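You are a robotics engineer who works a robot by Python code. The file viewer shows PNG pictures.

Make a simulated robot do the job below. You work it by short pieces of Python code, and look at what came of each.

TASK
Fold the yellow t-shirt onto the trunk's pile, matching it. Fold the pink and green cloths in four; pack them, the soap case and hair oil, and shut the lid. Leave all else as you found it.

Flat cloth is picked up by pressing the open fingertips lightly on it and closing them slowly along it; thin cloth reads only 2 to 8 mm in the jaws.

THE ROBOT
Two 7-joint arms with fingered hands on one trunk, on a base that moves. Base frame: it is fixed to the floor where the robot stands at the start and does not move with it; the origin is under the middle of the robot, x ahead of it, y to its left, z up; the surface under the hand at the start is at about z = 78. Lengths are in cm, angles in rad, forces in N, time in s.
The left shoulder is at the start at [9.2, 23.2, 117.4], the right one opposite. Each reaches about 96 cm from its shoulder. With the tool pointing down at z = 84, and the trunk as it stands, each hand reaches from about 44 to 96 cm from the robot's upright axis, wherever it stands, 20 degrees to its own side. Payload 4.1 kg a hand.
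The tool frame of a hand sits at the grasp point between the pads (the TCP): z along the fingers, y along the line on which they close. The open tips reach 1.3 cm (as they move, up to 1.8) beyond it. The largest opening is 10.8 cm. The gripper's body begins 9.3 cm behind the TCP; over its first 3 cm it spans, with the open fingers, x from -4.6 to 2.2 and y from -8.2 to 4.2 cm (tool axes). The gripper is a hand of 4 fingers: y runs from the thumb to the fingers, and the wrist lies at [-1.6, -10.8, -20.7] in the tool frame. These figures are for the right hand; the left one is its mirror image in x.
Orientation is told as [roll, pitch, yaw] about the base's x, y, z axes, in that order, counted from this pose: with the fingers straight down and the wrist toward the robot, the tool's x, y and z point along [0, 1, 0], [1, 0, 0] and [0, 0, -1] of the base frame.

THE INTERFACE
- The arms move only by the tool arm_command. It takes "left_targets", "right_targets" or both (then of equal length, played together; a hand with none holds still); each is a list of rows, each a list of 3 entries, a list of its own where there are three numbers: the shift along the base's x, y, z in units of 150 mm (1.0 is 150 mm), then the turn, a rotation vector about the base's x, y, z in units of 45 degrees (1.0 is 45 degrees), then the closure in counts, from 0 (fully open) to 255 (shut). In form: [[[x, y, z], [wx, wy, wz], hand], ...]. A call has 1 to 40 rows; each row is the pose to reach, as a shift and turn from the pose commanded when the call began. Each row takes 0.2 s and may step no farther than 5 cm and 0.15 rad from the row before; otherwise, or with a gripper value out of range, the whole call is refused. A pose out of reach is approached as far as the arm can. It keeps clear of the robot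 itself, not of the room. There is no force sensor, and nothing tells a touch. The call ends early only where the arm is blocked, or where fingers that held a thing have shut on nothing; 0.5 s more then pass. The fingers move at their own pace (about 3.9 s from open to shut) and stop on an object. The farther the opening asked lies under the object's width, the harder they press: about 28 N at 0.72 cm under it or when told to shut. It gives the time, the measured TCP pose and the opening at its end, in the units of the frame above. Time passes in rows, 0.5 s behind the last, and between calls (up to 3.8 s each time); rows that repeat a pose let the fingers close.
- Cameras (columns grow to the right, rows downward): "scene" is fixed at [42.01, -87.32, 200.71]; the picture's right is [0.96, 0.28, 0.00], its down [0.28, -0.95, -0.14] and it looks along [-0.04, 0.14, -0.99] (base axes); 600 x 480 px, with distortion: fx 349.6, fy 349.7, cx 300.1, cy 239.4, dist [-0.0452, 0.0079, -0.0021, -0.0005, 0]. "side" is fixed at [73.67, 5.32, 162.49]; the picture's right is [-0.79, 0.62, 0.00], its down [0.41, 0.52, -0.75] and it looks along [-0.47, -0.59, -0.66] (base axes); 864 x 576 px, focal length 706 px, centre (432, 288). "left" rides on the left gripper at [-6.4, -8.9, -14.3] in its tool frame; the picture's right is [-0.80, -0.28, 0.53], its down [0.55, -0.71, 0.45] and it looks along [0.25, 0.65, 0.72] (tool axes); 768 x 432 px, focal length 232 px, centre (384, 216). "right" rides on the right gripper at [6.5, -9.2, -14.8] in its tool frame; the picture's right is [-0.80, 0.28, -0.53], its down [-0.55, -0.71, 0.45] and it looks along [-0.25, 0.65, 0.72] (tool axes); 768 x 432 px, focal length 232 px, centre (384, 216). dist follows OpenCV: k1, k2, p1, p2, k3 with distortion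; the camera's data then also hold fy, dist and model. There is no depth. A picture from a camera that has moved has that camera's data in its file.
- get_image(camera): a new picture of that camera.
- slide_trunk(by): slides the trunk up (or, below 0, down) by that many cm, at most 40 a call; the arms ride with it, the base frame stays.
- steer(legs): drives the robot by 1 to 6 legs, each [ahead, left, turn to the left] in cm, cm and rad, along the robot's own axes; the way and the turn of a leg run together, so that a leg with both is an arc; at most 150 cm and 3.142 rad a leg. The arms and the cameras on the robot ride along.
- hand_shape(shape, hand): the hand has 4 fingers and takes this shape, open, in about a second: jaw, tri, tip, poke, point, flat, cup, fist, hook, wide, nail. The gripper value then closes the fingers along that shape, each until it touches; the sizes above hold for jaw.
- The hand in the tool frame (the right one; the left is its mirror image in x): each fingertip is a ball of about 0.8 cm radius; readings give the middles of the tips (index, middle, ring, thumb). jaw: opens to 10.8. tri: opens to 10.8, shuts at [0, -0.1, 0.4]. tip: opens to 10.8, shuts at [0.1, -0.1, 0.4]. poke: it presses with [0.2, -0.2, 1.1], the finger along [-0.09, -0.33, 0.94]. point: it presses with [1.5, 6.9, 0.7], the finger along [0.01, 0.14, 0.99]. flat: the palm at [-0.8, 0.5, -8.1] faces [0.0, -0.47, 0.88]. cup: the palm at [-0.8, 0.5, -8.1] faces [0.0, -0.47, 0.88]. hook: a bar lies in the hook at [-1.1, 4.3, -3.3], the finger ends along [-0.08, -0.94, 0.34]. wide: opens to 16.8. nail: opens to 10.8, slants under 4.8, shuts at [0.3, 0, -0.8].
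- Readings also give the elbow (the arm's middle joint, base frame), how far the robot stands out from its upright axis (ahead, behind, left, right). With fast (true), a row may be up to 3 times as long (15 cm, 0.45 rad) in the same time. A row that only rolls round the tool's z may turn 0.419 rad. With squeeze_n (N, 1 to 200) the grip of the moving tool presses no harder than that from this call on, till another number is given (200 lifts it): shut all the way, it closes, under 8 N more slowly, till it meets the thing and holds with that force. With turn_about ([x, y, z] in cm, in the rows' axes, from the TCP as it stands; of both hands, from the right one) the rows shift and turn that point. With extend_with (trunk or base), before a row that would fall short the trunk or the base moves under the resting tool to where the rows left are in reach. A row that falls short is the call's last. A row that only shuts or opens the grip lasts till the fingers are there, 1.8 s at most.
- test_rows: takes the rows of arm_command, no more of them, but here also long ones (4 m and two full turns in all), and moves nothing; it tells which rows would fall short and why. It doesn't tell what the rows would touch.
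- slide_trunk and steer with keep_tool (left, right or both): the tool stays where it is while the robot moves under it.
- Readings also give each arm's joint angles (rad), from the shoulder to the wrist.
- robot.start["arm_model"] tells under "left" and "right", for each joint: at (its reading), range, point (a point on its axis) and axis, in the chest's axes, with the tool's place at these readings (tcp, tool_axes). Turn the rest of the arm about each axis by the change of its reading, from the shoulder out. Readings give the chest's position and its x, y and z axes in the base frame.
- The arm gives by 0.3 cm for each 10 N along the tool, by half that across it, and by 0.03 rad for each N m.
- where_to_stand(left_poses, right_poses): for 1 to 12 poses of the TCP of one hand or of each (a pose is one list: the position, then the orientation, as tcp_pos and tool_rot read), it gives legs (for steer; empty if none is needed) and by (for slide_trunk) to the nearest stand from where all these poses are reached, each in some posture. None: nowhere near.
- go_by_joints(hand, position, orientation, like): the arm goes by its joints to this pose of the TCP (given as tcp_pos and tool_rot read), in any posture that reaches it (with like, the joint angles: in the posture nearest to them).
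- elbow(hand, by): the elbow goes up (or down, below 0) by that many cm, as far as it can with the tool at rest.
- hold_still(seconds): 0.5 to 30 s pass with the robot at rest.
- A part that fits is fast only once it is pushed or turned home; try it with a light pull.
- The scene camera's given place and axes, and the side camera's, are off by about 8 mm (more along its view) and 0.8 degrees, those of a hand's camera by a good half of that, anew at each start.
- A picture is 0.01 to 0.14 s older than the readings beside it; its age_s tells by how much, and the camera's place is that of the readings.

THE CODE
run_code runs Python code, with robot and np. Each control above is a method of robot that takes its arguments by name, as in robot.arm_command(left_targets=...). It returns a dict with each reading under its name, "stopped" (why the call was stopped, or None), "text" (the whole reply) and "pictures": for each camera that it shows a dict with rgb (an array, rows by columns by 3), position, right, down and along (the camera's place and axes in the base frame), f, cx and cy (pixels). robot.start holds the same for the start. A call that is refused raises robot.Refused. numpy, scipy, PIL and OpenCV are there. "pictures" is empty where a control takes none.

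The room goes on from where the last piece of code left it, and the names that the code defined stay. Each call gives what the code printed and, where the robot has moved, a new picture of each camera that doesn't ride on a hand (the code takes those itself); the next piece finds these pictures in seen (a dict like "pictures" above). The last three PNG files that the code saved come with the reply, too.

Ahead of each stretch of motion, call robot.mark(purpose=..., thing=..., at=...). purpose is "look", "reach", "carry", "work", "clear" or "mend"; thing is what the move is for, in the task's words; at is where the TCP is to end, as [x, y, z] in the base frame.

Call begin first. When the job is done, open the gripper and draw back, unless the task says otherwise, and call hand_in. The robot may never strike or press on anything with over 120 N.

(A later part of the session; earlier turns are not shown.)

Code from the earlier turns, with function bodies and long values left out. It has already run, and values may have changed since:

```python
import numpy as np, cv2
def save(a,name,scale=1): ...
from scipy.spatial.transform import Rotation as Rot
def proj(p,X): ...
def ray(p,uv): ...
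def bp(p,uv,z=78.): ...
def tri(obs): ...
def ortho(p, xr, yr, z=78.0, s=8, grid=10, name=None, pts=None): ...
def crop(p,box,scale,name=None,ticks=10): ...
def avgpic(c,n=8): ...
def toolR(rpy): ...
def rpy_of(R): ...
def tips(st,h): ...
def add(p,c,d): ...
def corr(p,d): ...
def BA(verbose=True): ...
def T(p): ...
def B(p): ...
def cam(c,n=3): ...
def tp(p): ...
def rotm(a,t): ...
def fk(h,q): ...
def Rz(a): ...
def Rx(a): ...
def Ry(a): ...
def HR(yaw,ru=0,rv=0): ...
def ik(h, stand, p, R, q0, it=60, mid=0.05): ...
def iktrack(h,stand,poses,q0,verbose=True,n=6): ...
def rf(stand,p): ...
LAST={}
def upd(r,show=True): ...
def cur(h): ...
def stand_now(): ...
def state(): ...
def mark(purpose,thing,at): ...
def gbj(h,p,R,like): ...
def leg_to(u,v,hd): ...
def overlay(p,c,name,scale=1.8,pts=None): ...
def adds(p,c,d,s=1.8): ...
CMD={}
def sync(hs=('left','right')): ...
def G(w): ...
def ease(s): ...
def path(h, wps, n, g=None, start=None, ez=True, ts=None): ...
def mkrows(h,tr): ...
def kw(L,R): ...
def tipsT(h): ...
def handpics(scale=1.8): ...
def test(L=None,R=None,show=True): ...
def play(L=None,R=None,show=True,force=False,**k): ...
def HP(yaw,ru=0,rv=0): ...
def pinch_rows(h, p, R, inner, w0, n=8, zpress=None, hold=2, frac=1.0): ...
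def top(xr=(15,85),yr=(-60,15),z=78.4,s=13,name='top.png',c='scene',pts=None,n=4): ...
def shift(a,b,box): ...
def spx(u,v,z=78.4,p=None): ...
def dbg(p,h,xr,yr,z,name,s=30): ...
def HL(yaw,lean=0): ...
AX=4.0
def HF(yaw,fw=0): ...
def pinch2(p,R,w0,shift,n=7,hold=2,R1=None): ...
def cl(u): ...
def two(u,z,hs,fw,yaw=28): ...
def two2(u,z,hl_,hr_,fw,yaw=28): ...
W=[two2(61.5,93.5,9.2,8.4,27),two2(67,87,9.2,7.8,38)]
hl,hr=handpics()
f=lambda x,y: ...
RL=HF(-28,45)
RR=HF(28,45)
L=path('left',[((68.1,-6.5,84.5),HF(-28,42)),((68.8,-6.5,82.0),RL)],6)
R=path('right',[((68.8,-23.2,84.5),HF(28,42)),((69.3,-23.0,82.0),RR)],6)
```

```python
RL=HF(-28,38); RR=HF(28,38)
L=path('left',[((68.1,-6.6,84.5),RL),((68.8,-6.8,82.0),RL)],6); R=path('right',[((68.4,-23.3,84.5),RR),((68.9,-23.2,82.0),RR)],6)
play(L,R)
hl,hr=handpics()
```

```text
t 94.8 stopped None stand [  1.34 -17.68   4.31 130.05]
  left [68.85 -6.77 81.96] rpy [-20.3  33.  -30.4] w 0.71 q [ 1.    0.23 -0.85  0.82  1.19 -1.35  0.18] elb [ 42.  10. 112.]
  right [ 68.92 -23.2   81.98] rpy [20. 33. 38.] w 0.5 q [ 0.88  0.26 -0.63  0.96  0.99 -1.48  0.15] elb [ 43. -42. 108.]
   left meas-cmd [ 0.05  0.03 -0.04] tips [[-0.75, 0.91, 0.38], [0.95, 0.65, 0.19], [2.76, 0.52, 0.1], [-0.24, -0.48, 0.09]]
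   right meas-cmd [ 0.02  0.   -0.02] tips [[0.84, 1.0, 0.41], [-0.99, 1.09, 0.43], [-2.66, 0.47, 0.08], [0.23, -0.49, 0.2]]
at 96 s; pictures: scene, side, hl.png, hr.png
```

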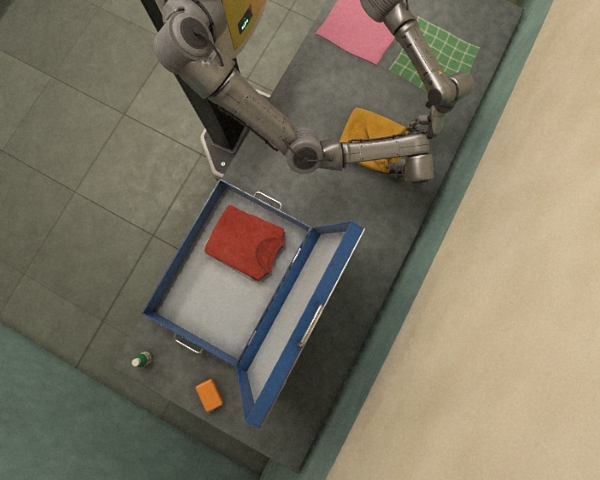

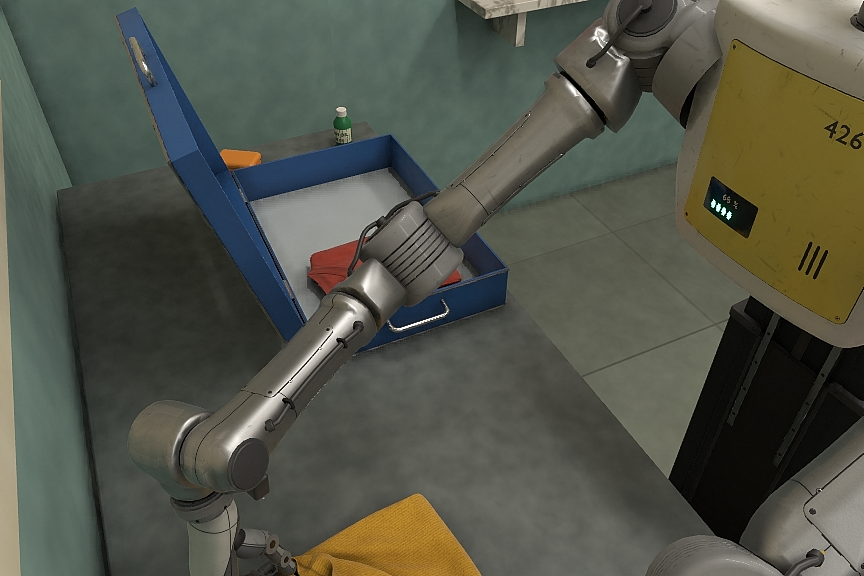

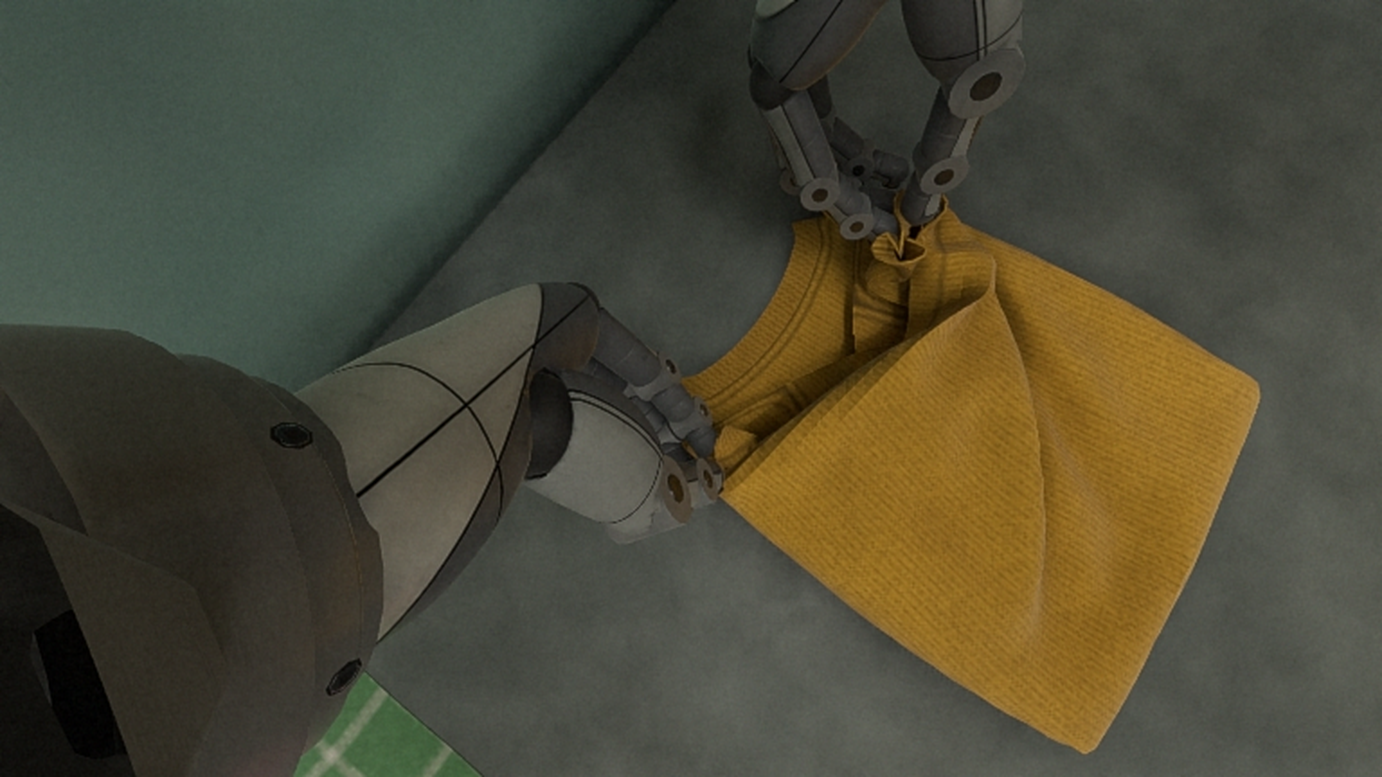

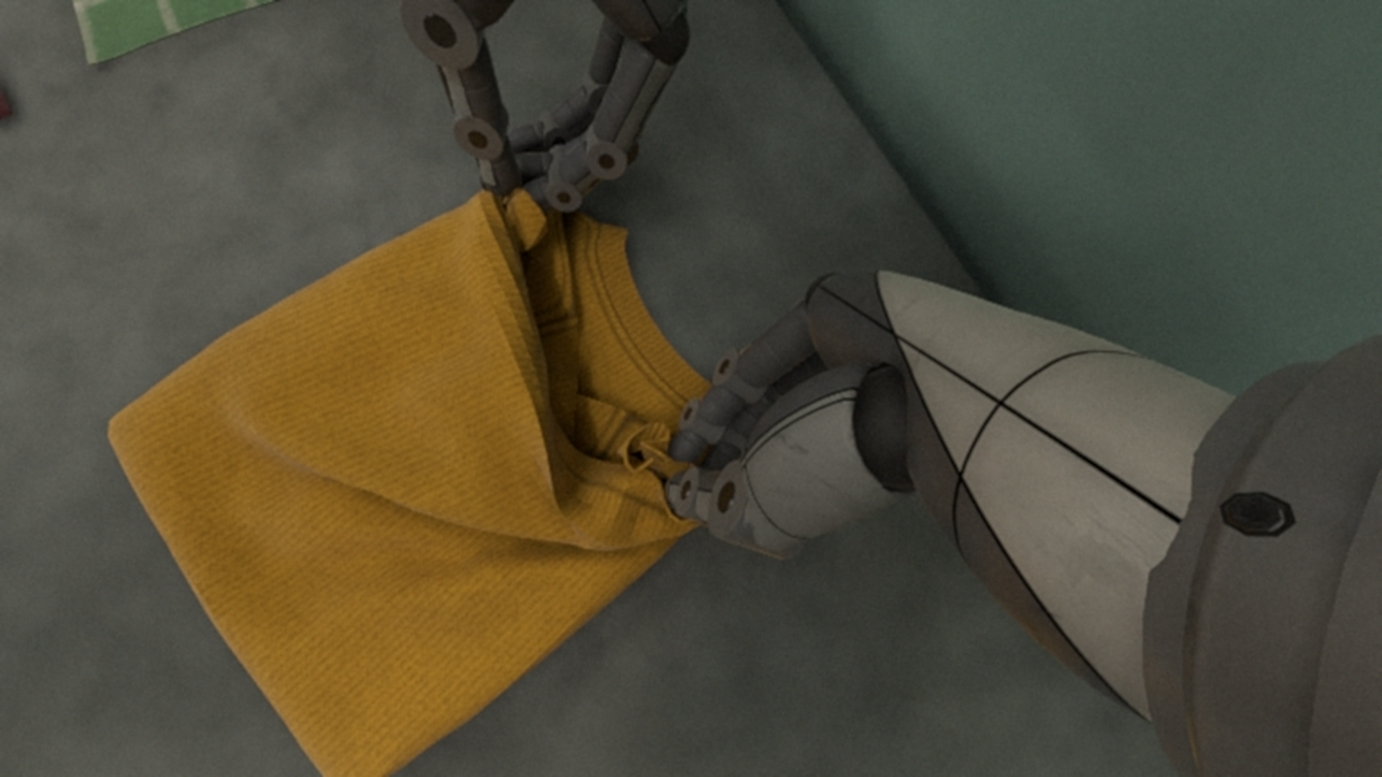

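```python
pk,e=tri([(hl,f(994,292)),(hr,f(560,512))]); print(pk,e)
print(tri([(hl,f(1088,752)),(hr,f(108,428))]), bp(hl,f(1259,385),79.6))
print(tri([(hl,f(722,492)),(hr,f(487,192))]))
ortho(hl,(42,78),(-34,0),z=80.5,s=26,grid=2,name='c1.png');ortho(hr,(42,78),(-34,0),z=80.5,s=26,grid=2,name='c2.png');
```

```text
[ 63.56 -21.45  82.69] [0.1525674834140397, 0.1525674834140307]
(array([47.84, -7.87, 80.64]), [0.011925764269160047, 0.011925764269154489]) [ 49.39 -27.66  79.6 ]
(array([67.47, -6.63, 81.45]), [0.07350833660379126, 0.07350833660378375])
at 96 s; pictures: c1.png, c2.png
```

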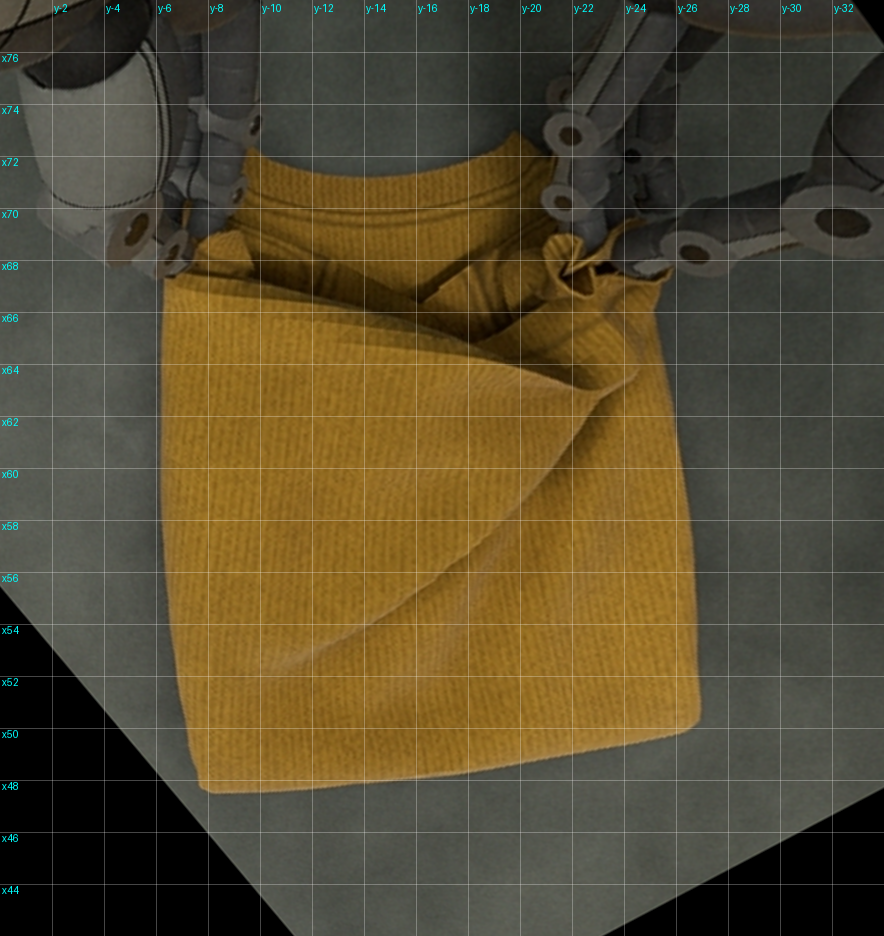

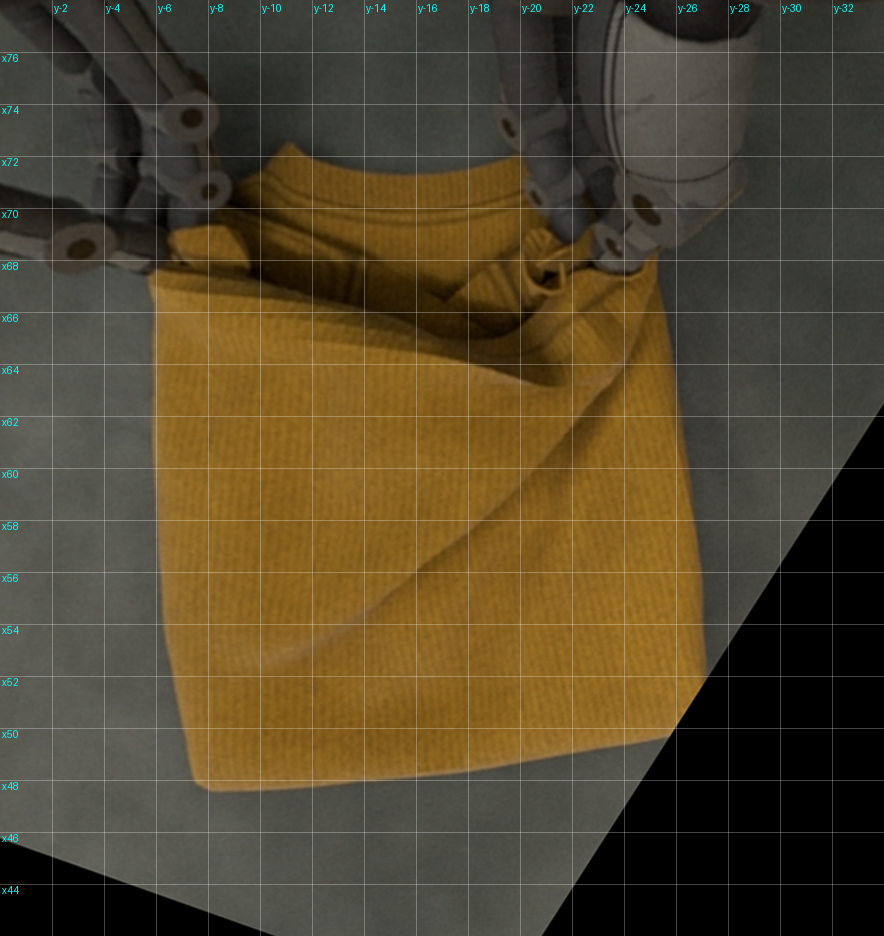

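```python
mark('clear','yellow t-shirt',(66,-24,90))
pl=CMD['left'][0]; pr=CMD['right'][0]
L=path('left',[(pl+RL[:,1]*.3,RL)],4,G(2.0)); R=path('right',[(pr+RR[:,1]*.5+np.array((0,-.5,0)),RR)],4,G(2.0))
L+=path('left',[(L[-1][0]+np.array((1.5,.3,2)),HF(-28,34)),(np.array((68,-3,89)),HF(-35,15))],8,G(2.0),start=L[-1][:2])
R+=path('right',[(R[-1][0]+np.array((1.7,-.3,2)),HF(28,34)),(np.array((68,-25,89)),HF(35,15))],8,G(2.0),start=R[-1][:2])
play(L,R)
hl,hr=handpics()
```

```text
t 99.5 stopped None stand [  1.34 -17.68   4.31 130.07]
  left [67.93 -2.94 89.02] rpy [ -8.9  12.2 -32. ] w 1.85 q [ 0.8   0.54 -0.82  1.55  0.95 -1.24  0.34] elb [ 36.  23. 109.]
  right [ 67.95 -25.01  88.98] rpy [ 8.9 12.2 40.1] w 1.91 q [ 0.65  0.44 -0.57  1.61  0.81 -1.42  0.2 ] elb [ 38. -51. 104.]
   left meas-cmd [-0.07  0.06  0.02] tips [[-0.86, 1.78, 0.39], [1.0, 1.78, 0.35], [2.74, 1.78, -0.01], [0.14, -1.88, 0.36]]
   right meas-cmd [-0.05 -0.01 -0.02] tips [[0.83, 1.76, 0.49], [-0.94, 1.88, 0.38], [-2.71, 1.78, 0.01], [-0.19, -1.89, 0.31]]
at 99 s; pictures: scene, side, hl.png, hr.png
```

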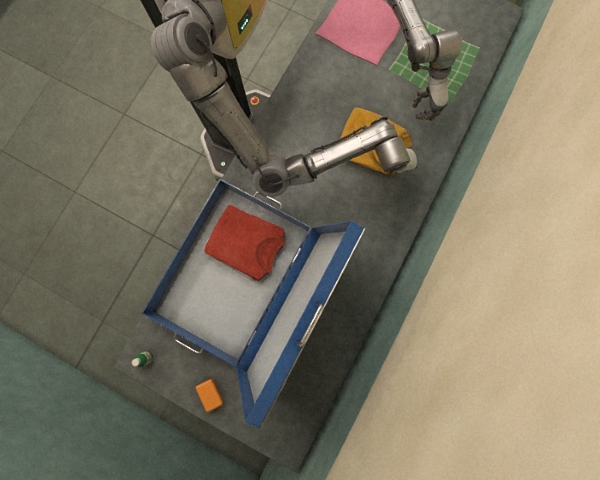

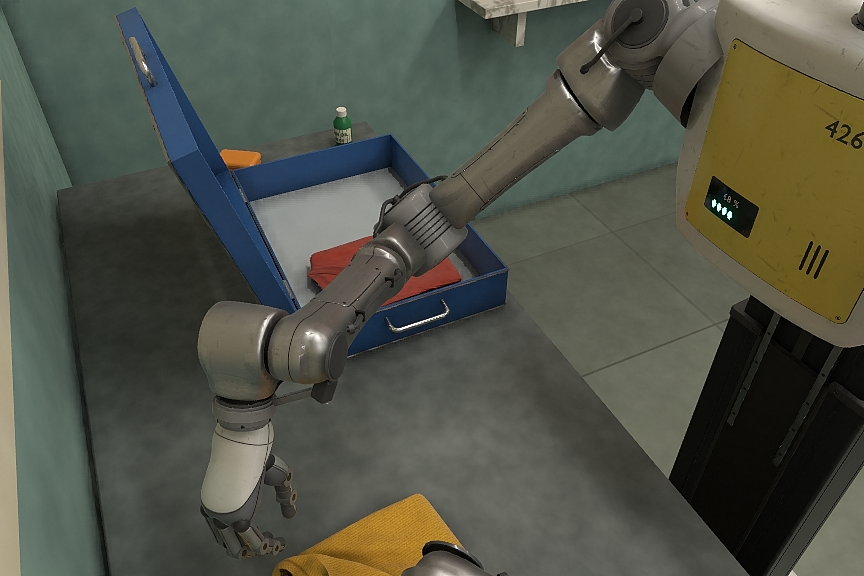

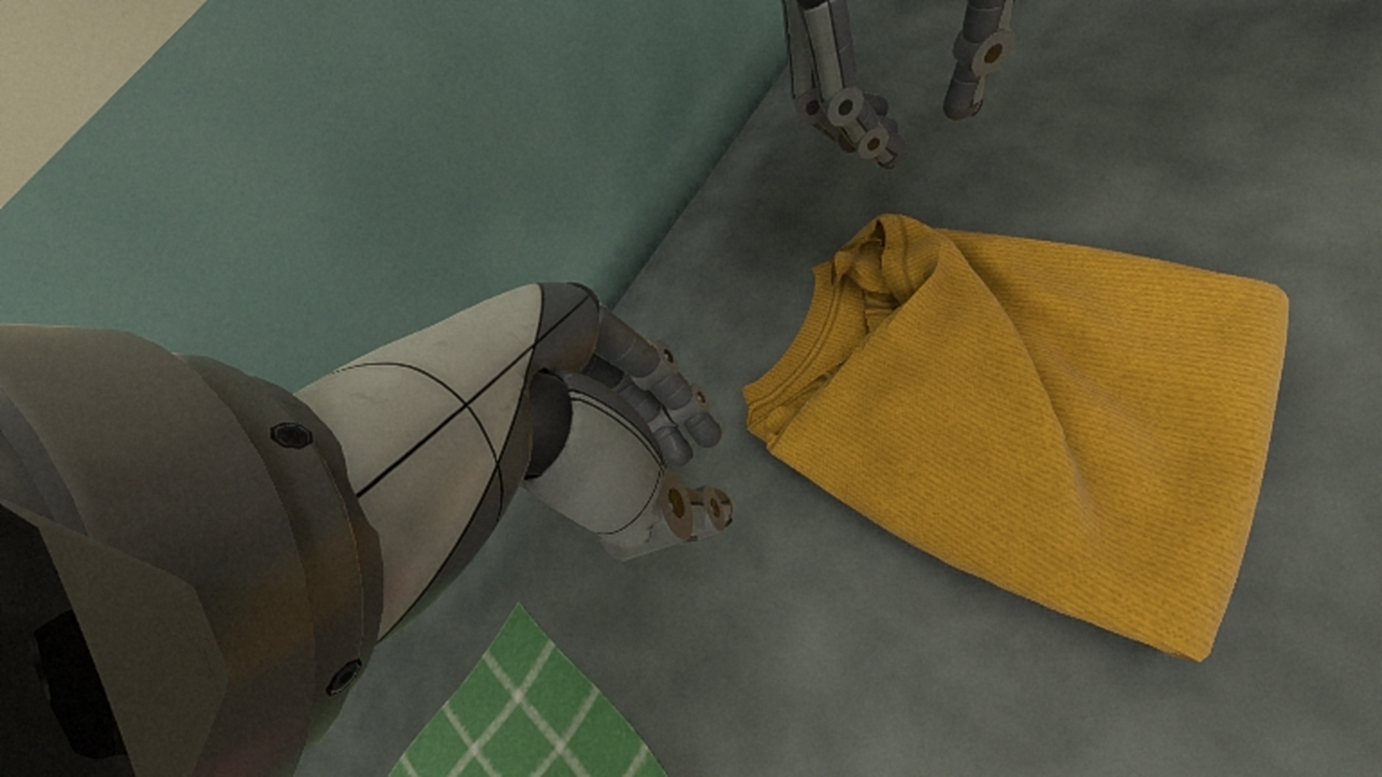

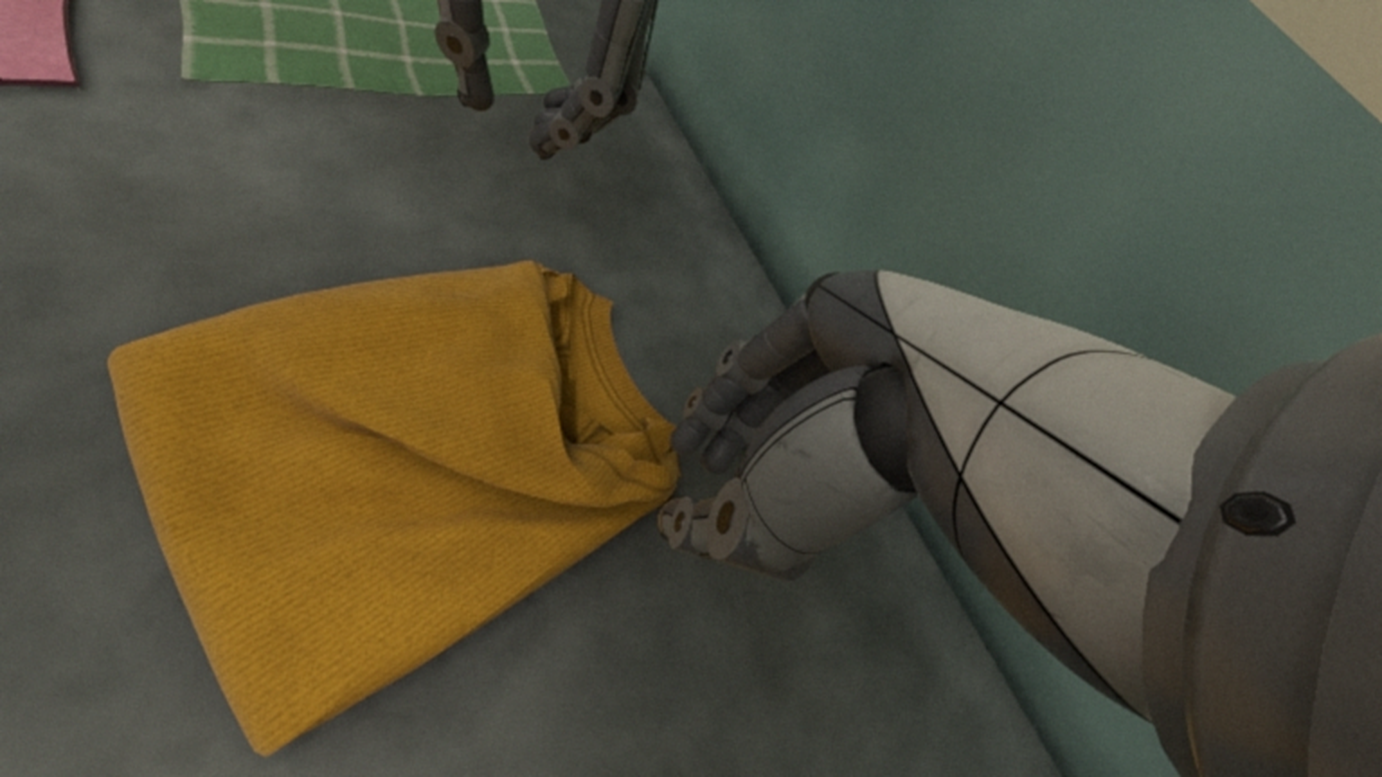

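```python
s=stand_now(); q=LAST['right_joint angles']
print('A: pick at yaw 184, place at yaw 2')
o=iktrack('right',s,[((55,-24,89),HL(110,0)),((49.5,-17.7,84),HL(184,-10)),((49.5,-17.7,79.6),HL(184,-10)),((55,-17.5,93),HL(184,-10)),((62,-17,105),HL(184,-10)),((55,-25,110),HL(90,0)),((55,-30,110),HL(2,15))],q)
iktrack('right',(-12,-58,0,130),[((42,-70.5,110),HL(2,15)),((46,-70.5,103),HL(2,25)),((36,-70.5,95),HL(2,30)),((27.3,-70.5,83.5),HL(2,12))],o[-1][0])
print('B: pick at yaw 4, place at 182')
o=iktrack('right',s,[((49.5,-17.7,79.6),HL(4,10)),((62,-17,105),HL(4,10)),((55,-25,110),HL(90,0)),((55,-30,110),HL(182,-25))],q)
iktrack('right',(-12,-50,0,130),[((42,-70.5,110),HL(182,-25)),((46,-70.5,103),HL(182,-30)),((36,-70.5,95),HL(182,-35)),((27.3,-70.5,83.5),HL(182,-25))],o[-1][0]);
print(tri([(hl,f(944,243)),(hr,f(575,466))]))
```

```text
A: pick at yaw 184, place at yaw 2
right [ 55. -24.  89.] err 0.00 margin 0.60 q [ 0.61  0.63 -0.7   1.86  1.4  -1.41 -0.87] elbow [ 36. -58. 106.]
right [ 49.5 -17.7  84. ] err 0.00 margin 0.33 q [ 0.91  0.43 -1.19  1.72  1.46 -1.68 -1.74] elbow [ 44. -47. 110.]
right [ 49.5 -17.7  79.6] err 0.00 margin 0.46 q [ 0.94  0.42 -1.31  1.63  1.47 -1.55 -1.8 ] elbow [ 44. -46. 110.]
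right [ 55.  -17.5  93. ] err 0.00 margin 0.36 q [ 1.18  0.5  -1.23  1.66  1.73 -1.65 -1.78] elbow [ 48. -47. 120.]
right [ 62. -17. 105.] err 0.00 margin 0.24 q [ 1.42  0.51 -1.2   1.44  1.94 -1.76 -1.89] elbow [ 51. -44. 129.]
right [ 55. -25. 110.] err 0.00 margin 0.32 q [ 1.27  1.15 -1.17  2.19  1.74 -0.9  -0.25] elbow [ 41. -66. 133.]
right [ 55. -30. 110.] err 3.91 margin 0.02 q [ 0.89  0.98 -1.13  2.49  0.3  -1.78  1.59] elbow [ 39. -65. 120.]
right [ 42.  -70.5 110. ] err 1.50 margin 0.02 q [ 1.1   0.98 -1.34  2.49  0.34 -1.67  1.7 ] elbow [  26. -107.  125.]
right [ 46.  -70.5 103. ] err 0.00 margin 0.20 q [ 0.94  0.91 -1.46  2.31 -0.09 -1.52  1.72] elbow [  24. -106.  118.]
right [ 36.  -70.5  95. ] err 0.00 margin 0.20 q [ 0.63  0.83 -1.6   2.32 -0.57 -1.62  1.74] elbow [  17. -106.  109.]
right [ 27.3 -70.5  83.5] err 0.00 margin 0.27 q [ 0.42  0.78 -1.6   2.25 -0.47 -1.53  1.71] elbow [  10. -106.  104.]
B: pick at yaw 4, place at 182
right [ 49.5 -17.7  79.6] err 0.00 margin 0.57 q [ 0.03  0.17 -0.91  1.84 -0.54 -1.25  1.01] elbow [ 14. -45.  92.]
right [ 62. -17. 105.] err 0.00 margin 0.19 q [ 0.56  0.04 -0.6   2.02 -0.2  -1.81  0.69] elbow [ 33. -37.  99.]
right [ 55. -25. 110.] err 0.00 margin 0.15 q [ 0.69  0.49 -0.23  2.17  1.37 -1.86 -0.26] elbow [ 39. -53. 107.]
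right [ 55. -30. 110.] err 0.01 margin 0.03 q [ 1.06  0.81 -0.73  2.15  1.73 -1.98 -1.57] elbow [ 45. -59. 122.]
right [ 42.  -70.5 110. ] err 0.00 margin 0.20 q [ 1.17  1.   -0.92  2.13  1.79 -1.81 -1.79] elbow [ 26. -99. 128.]
right [ 46.  -70.5 103. ] err 0.00 margin 0.39 q [ 1.16  0.98 -1.13  2.06  1.57 -1.62 -1.88] elbow [ 27. -98. 127.]
right [ 36.  -70.5  95. ] err 0.00 margin 0.13 q [ 0.99  1.05 -1.31  2.39  1.22 -1.46 -1.64] elbow [  23. -101.  123.]
right [ 27.3 -70.5  83.5] err 0.00 margin 0.18 q [ 0.82  0.97 -1.49  2.33  1.09 -1.38 -1.62] elbow [  20. -101.  117.]
(array([ 64.58, -21.71,  84.03]), [0.09086963450962107, 0.09086963450963322])
at 99 s; pictures: none, as the robot has not moved
```

```python
mark('work','yellow t-shirt',(66.3,-20.3,80.9))
RL=HL(-60,1); RR=HL(25,1)
L=path('left',[((58,-7,86.5),HL(-50,0)),((54,-10.5,83.5),RL),((54,-10.5,80.3),RL)],10,G(2.0))
R=path('right',[((62,-22.5,87.5),HL(30,0)),((60.5,-21.3,84.8),RR)],10,G(0.8))
L+=[L[-1]]*9
R+=path('right',[((62.8,-21,82.6),RR),((65.3,-20.5,81.4),RR),((66.3,-20.3,80.8),RR)],9,G(0.8),start=R[-1][:2])
play(L,R)
mark('reach','yellow t-shirt',(49.5,-17.7,79.6))
L=path('left',[((54,-10,84),RL),((50,6,92),HL(-60,0))],10)
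R=path('right',[((66,-20.5,84),RR),((58,-22,88),HL(90,0))],10,G(3.2))
play(L,R)
hl,hr=handpics()
```

```text
t 104.5 stopped None stand [  1.34 -17.68   4.31 130.07]
  left [ 54.02 -10.52  80.33] rpy [  0.2  -1.1 -59.8] w 1.6 q [ 0.51  0.58 -1.02  1.87  0.69 -0.94  0.05] elb [ 26.  25. 102.]
  right [ 66.32 -20.3   80.85] rpy [-0.  -0.9 25.1] w 0.86 q [ 0.43  0.29 -0.7   1.6   0.2  -1.13  0.49] elb [ 30. -47.  97.]
   left meas-cmd [ 0.02 -0.02  0.03] tips [[-0.96, 1.2, 0.29], [0.97, 1.39, 0.21], [2.69, 1.03, 0.01], [0.0, -1.42, 0.21]]
   right meas-cmd [0.02 0.   0.05] tips [[0.75, 1.19, 0.4], [-0.99, 1.13, 0.37], [-2.74, 1.25, -0.01], [0.04, -1.31, 0.25]]
Traceback (most recent call last):
  File "code46", line 12, in <module>
    play(L,R)
    ~~~~^^^^^
  File "code16", line 10, in play
    return _play(L,R,show,**k)
  File "code15", line 39, in play
    r=robot.arm_command(**kw(L,R),**k); upd(r,show)
Refused: row 6 steps farther than a row can; nothing moved
at 105 s; pictures: scene, side
```

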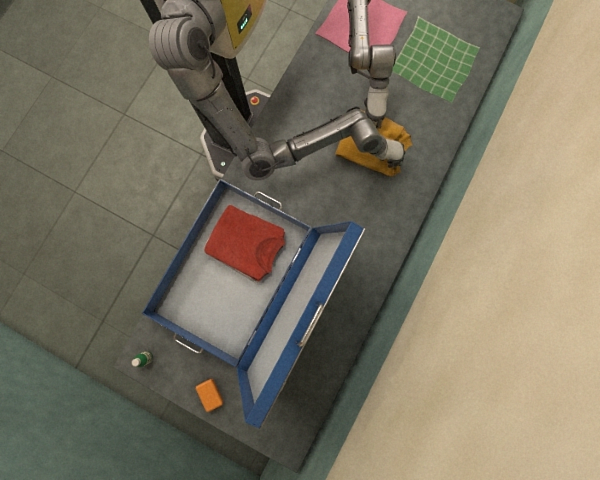

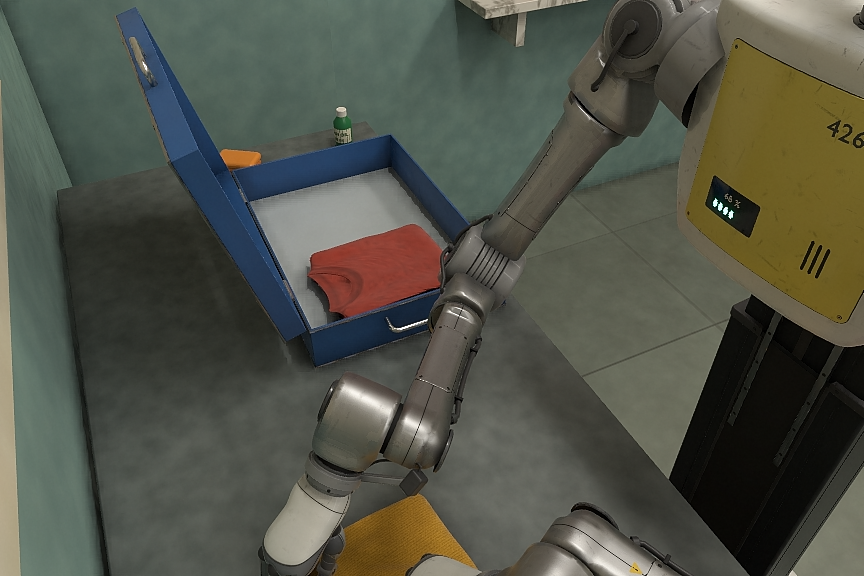

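```python
def steps_ok(h,tr,start=None,dm=4.5,am=0.142):
    p,R=start if start is not None else CMD[h]
    for q,S,g in tr:
        if np.linalg.norm(np.array(q)-p)>dm or Rot.from_matrix(S@R.T).magnitude()>am: return False
        p,R=np.array(q),S
    return True
def both(wl,wr,n,gl=None,gr=None,sl=None,sr=None):
    while True:
        L=path('left',wl,n,gl,start=sl) if wl else None; R=path('right',wr,n,gr,start=sr) if wr else None
        if (not L or steps_ok('left',L,sl)) and (not R or steps_ok('right',R,sr)): return L,R
        n+=1
L,R=both([((54,-10,84),RL),((48,6,92),HL(-60,0))],[((66,-20.5,84),RR),((57,-22,88.5),HL(100,0))],10,None,G(3.2))
print(len(L)); play(L,R)
hl,hr=handpics()
```

```text
18
t 108.6 stopped None stand [  1.34 -17.68   4.31 130.07]
  left [48.04  6.09 92.01] rpy [  0.1  -0.2 -60.1] w 2.18 q [ 0.41  1.1  -0.79  2.29  1.04 -0.94 -0.02] elb [ 19.  40. 114.]
  right [ 57.08 -21.95  88.54] rpy [ -0.1   0.  100.2] w 3.13 q [ 0.67  0.66 -0.8   1.85  1.35 -1.24 -0.69] elb [ 37. -58. 108.]
   left meas-cmd [0.04 0.09 0.01] tips [[-0.87, 1.73, 0.39], [1.06, 1.76, 0.41], [2.71, 1.76, -0.02], [0.11, -1.8, 0.3]]
   right meas-cmd [0.08 0.05 0.04] tips [[0.84, 2.41, 0.39], [-1.05, 2.47, 0.38], [-2.64, 2.43, -0.04], [-0.2, -2.29, 0.28]]
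at 109 s; pictures: scene, side, hl.png, hr.png
```

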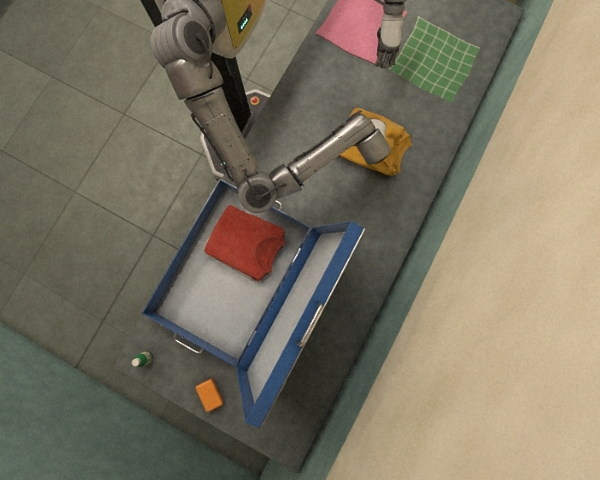

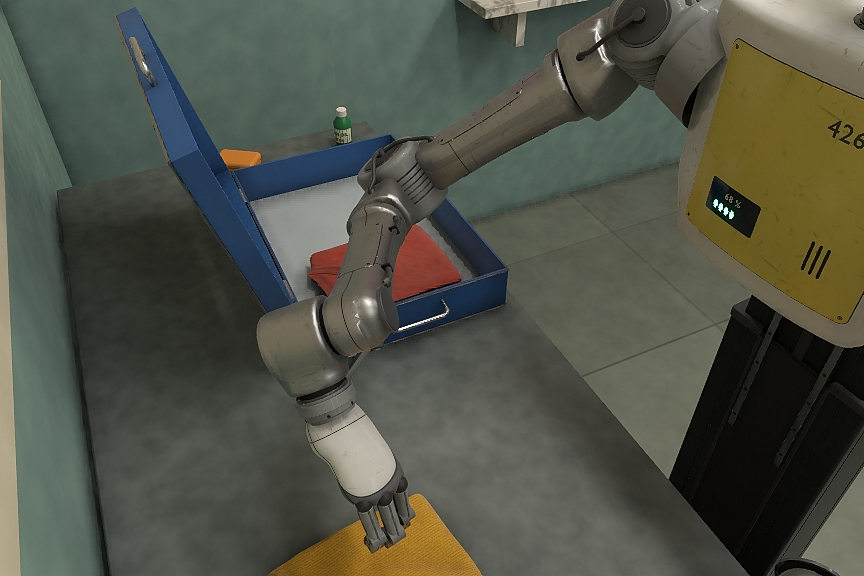

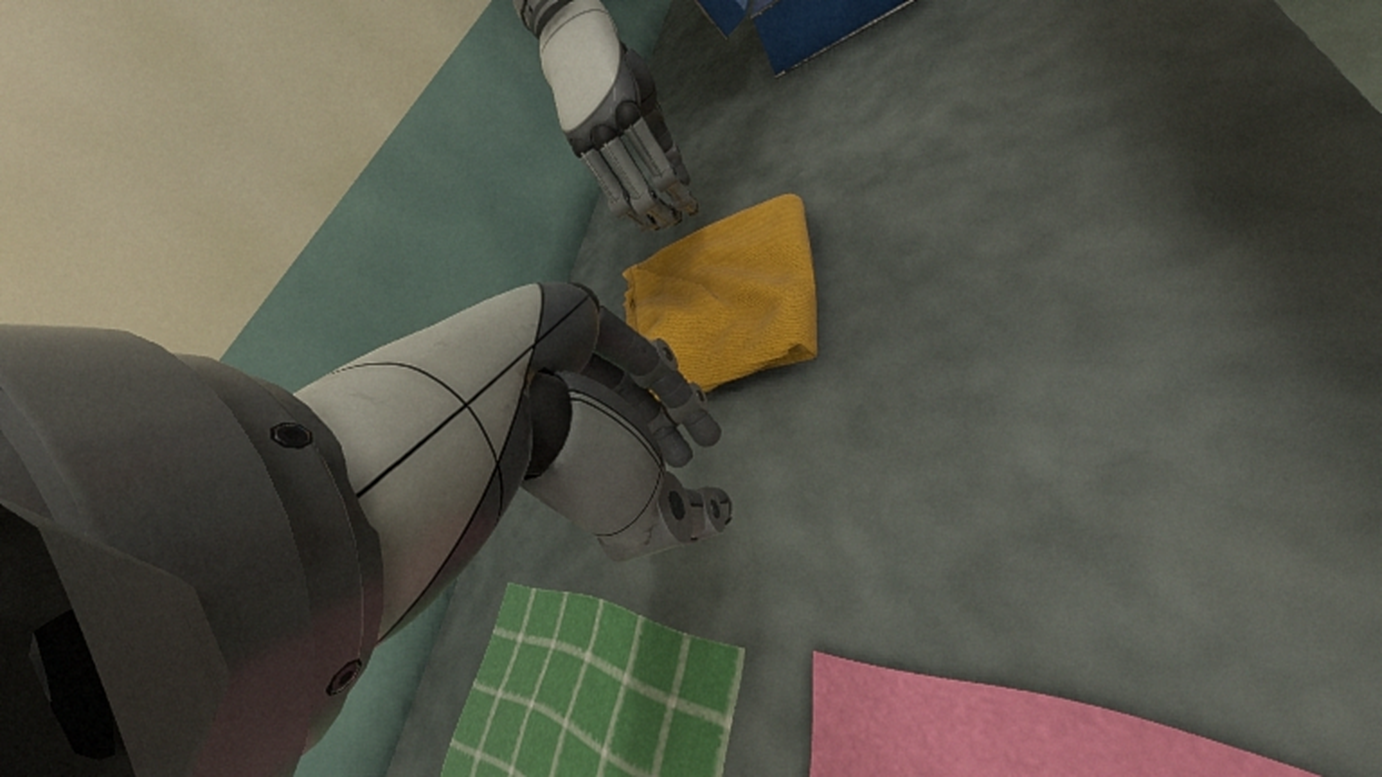

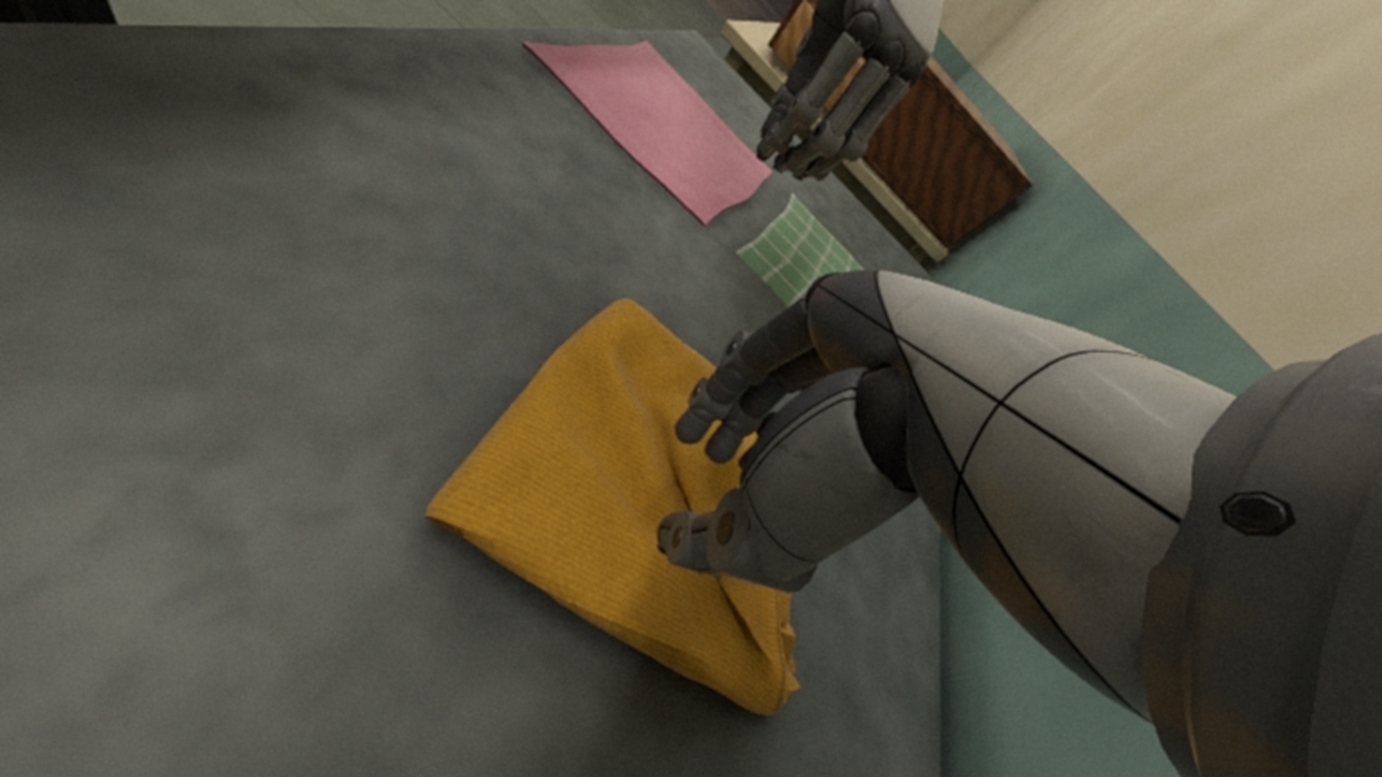

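```python
ortho(hl,(42,78),(-34,0),z=79.5,s=24,grid=2,name='c1.png');ortho(hr,(42,78),(-34,0),z=79.5,s=24,grid=2,name='c2.png')
crop(hl,(330,90,480,230),7,'c3.png',20)
print(tri([(hl,f(817,356)),(hr,f(622,298))]),tri([(hl,f(797,196)),(hr,f(427,515))]))
```

```text
(array([47.26, -7.08, 79.6 ]), [0.3014830477173547, 0.3014830477173472]) (array([ 49.48, -27.14,  79.56]), [0.06185067965493684, 0.061850679654929])
at 109 s; pictures: c1.png, c2.png, c3.png
```

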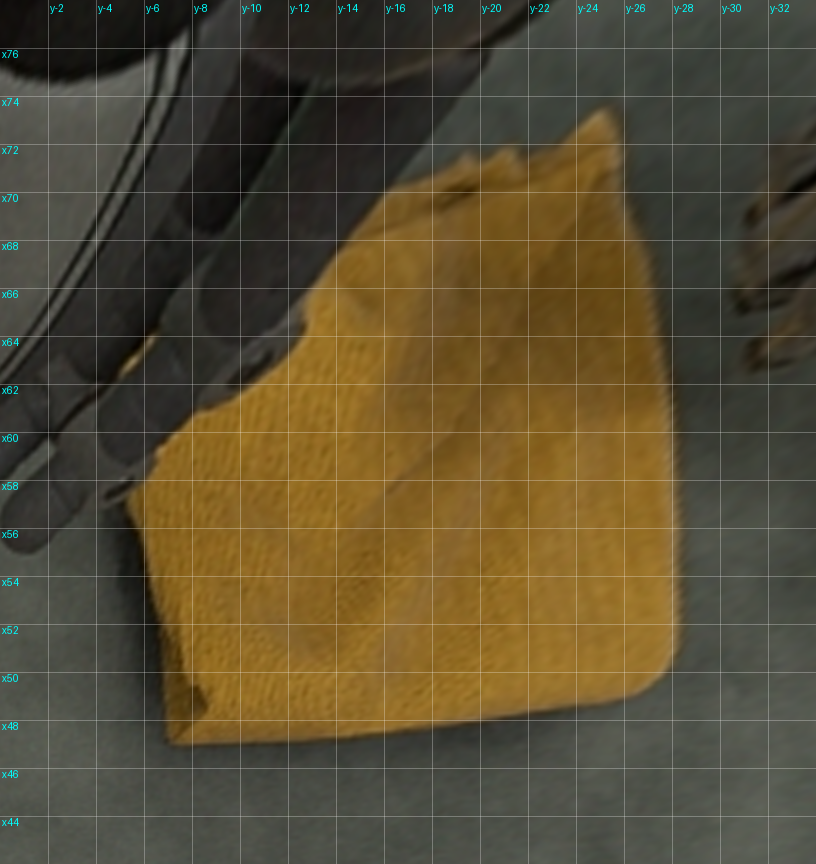

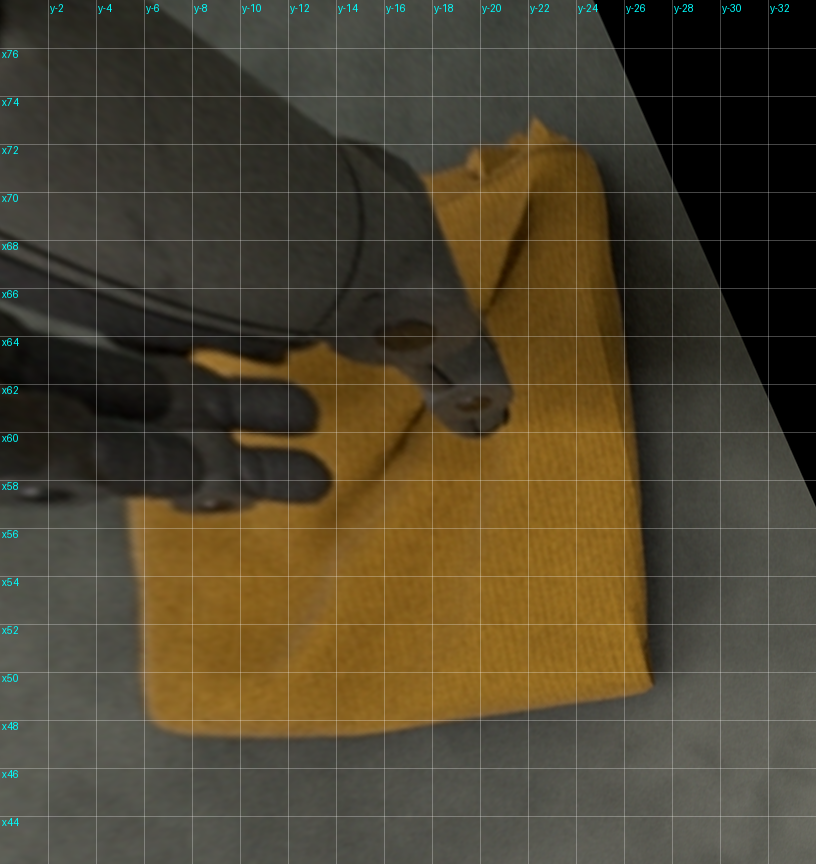

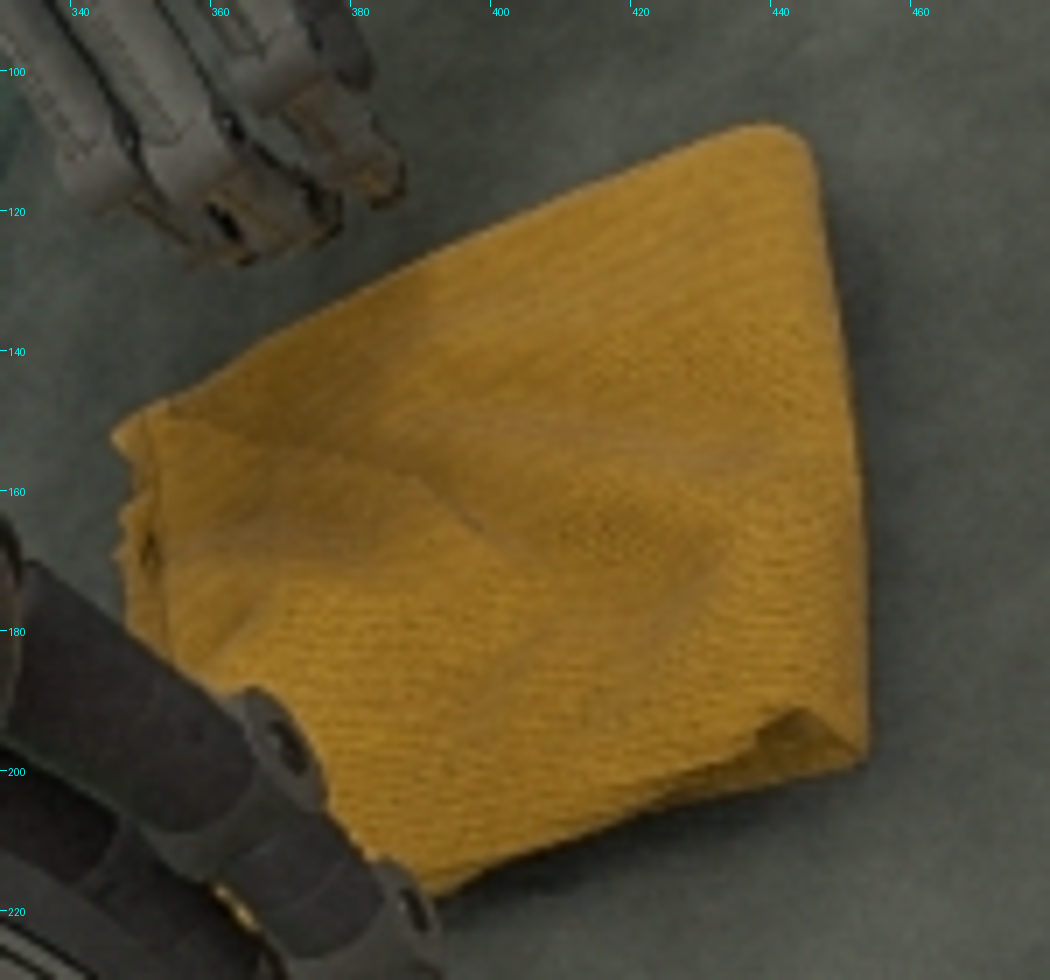

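```python
RR=HL(185,-10)
_,R=both(None,[((51,-18.5,86.5),HL(165,-7)),((49.2,-17.6,83.5),RR),((49.2,-17.6,79.6),RR)],14,None,G(3.4))
play(None,R)
mark('carry','yellow t-shirt',(27.3,-70.8,83.5))
R=pinch2(R[-1][0],RR,3.4,-1.3,n=8,R1=HL(185,-6))
play(None,R,squeeze_n=15)
hl,hr=handpics()
```

```text
t 112.8 stopped None stand [  1.34 -17.68   4.31 130.08]
  left [48.02  6.08 92.  ] rpy [ -0.   -0.1 -60.1] w 2.18 q [ 0.41  1.1  -0.79  2.29  1.04 -0.94 -0.02] elb [ 19.  40. 114.]
  right [ 49.18 -17.53  79.65] rpy [  -0.1    9.8 -175. ] w 3.25 q [ 0.88  0.41 -1.24  1.65  1.41 -1.63 -1.81] elb [ 42. -46. 108.]
   right meas-cmd [-0.02  0.07  0.05] tips [[0.84, 2.41, 0.39], [-1.05, 2.47, 0.38], [-2.7, 2.58, -0.02], [-0.18, -2.46, 0.32]]
t 115.4 stopped None stand [  1.34 -17.68   4.31 130.07]
  left [48.04  6.08 92.  ] rpy [ -0.   -0.1 -60.1] w 2.18 q [ 0.41  1.1  -0.79  2.29  1.04 -0.94 -0.02] elb [ 19.  40. 114.]
  right [ 50.53 -17.38  79.65] rpy [  -0.1    5.8 -175. ] w 1.26 q [ 0.9   0.37 -1.21  1.53  1.48 -1.67 -1.89] elb [ 43. -45. 109.]
   right meas-cmd [0.03 0.11 0.05] tips [[0.88, 1.22, 0.28], [-1.04, 1.39, 0.42], [-2.74, 1.06, 0.01], [0.2, -0.42, -0.03]]
at 115 s; pictures: scene, side, hl.png, hr.png
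```

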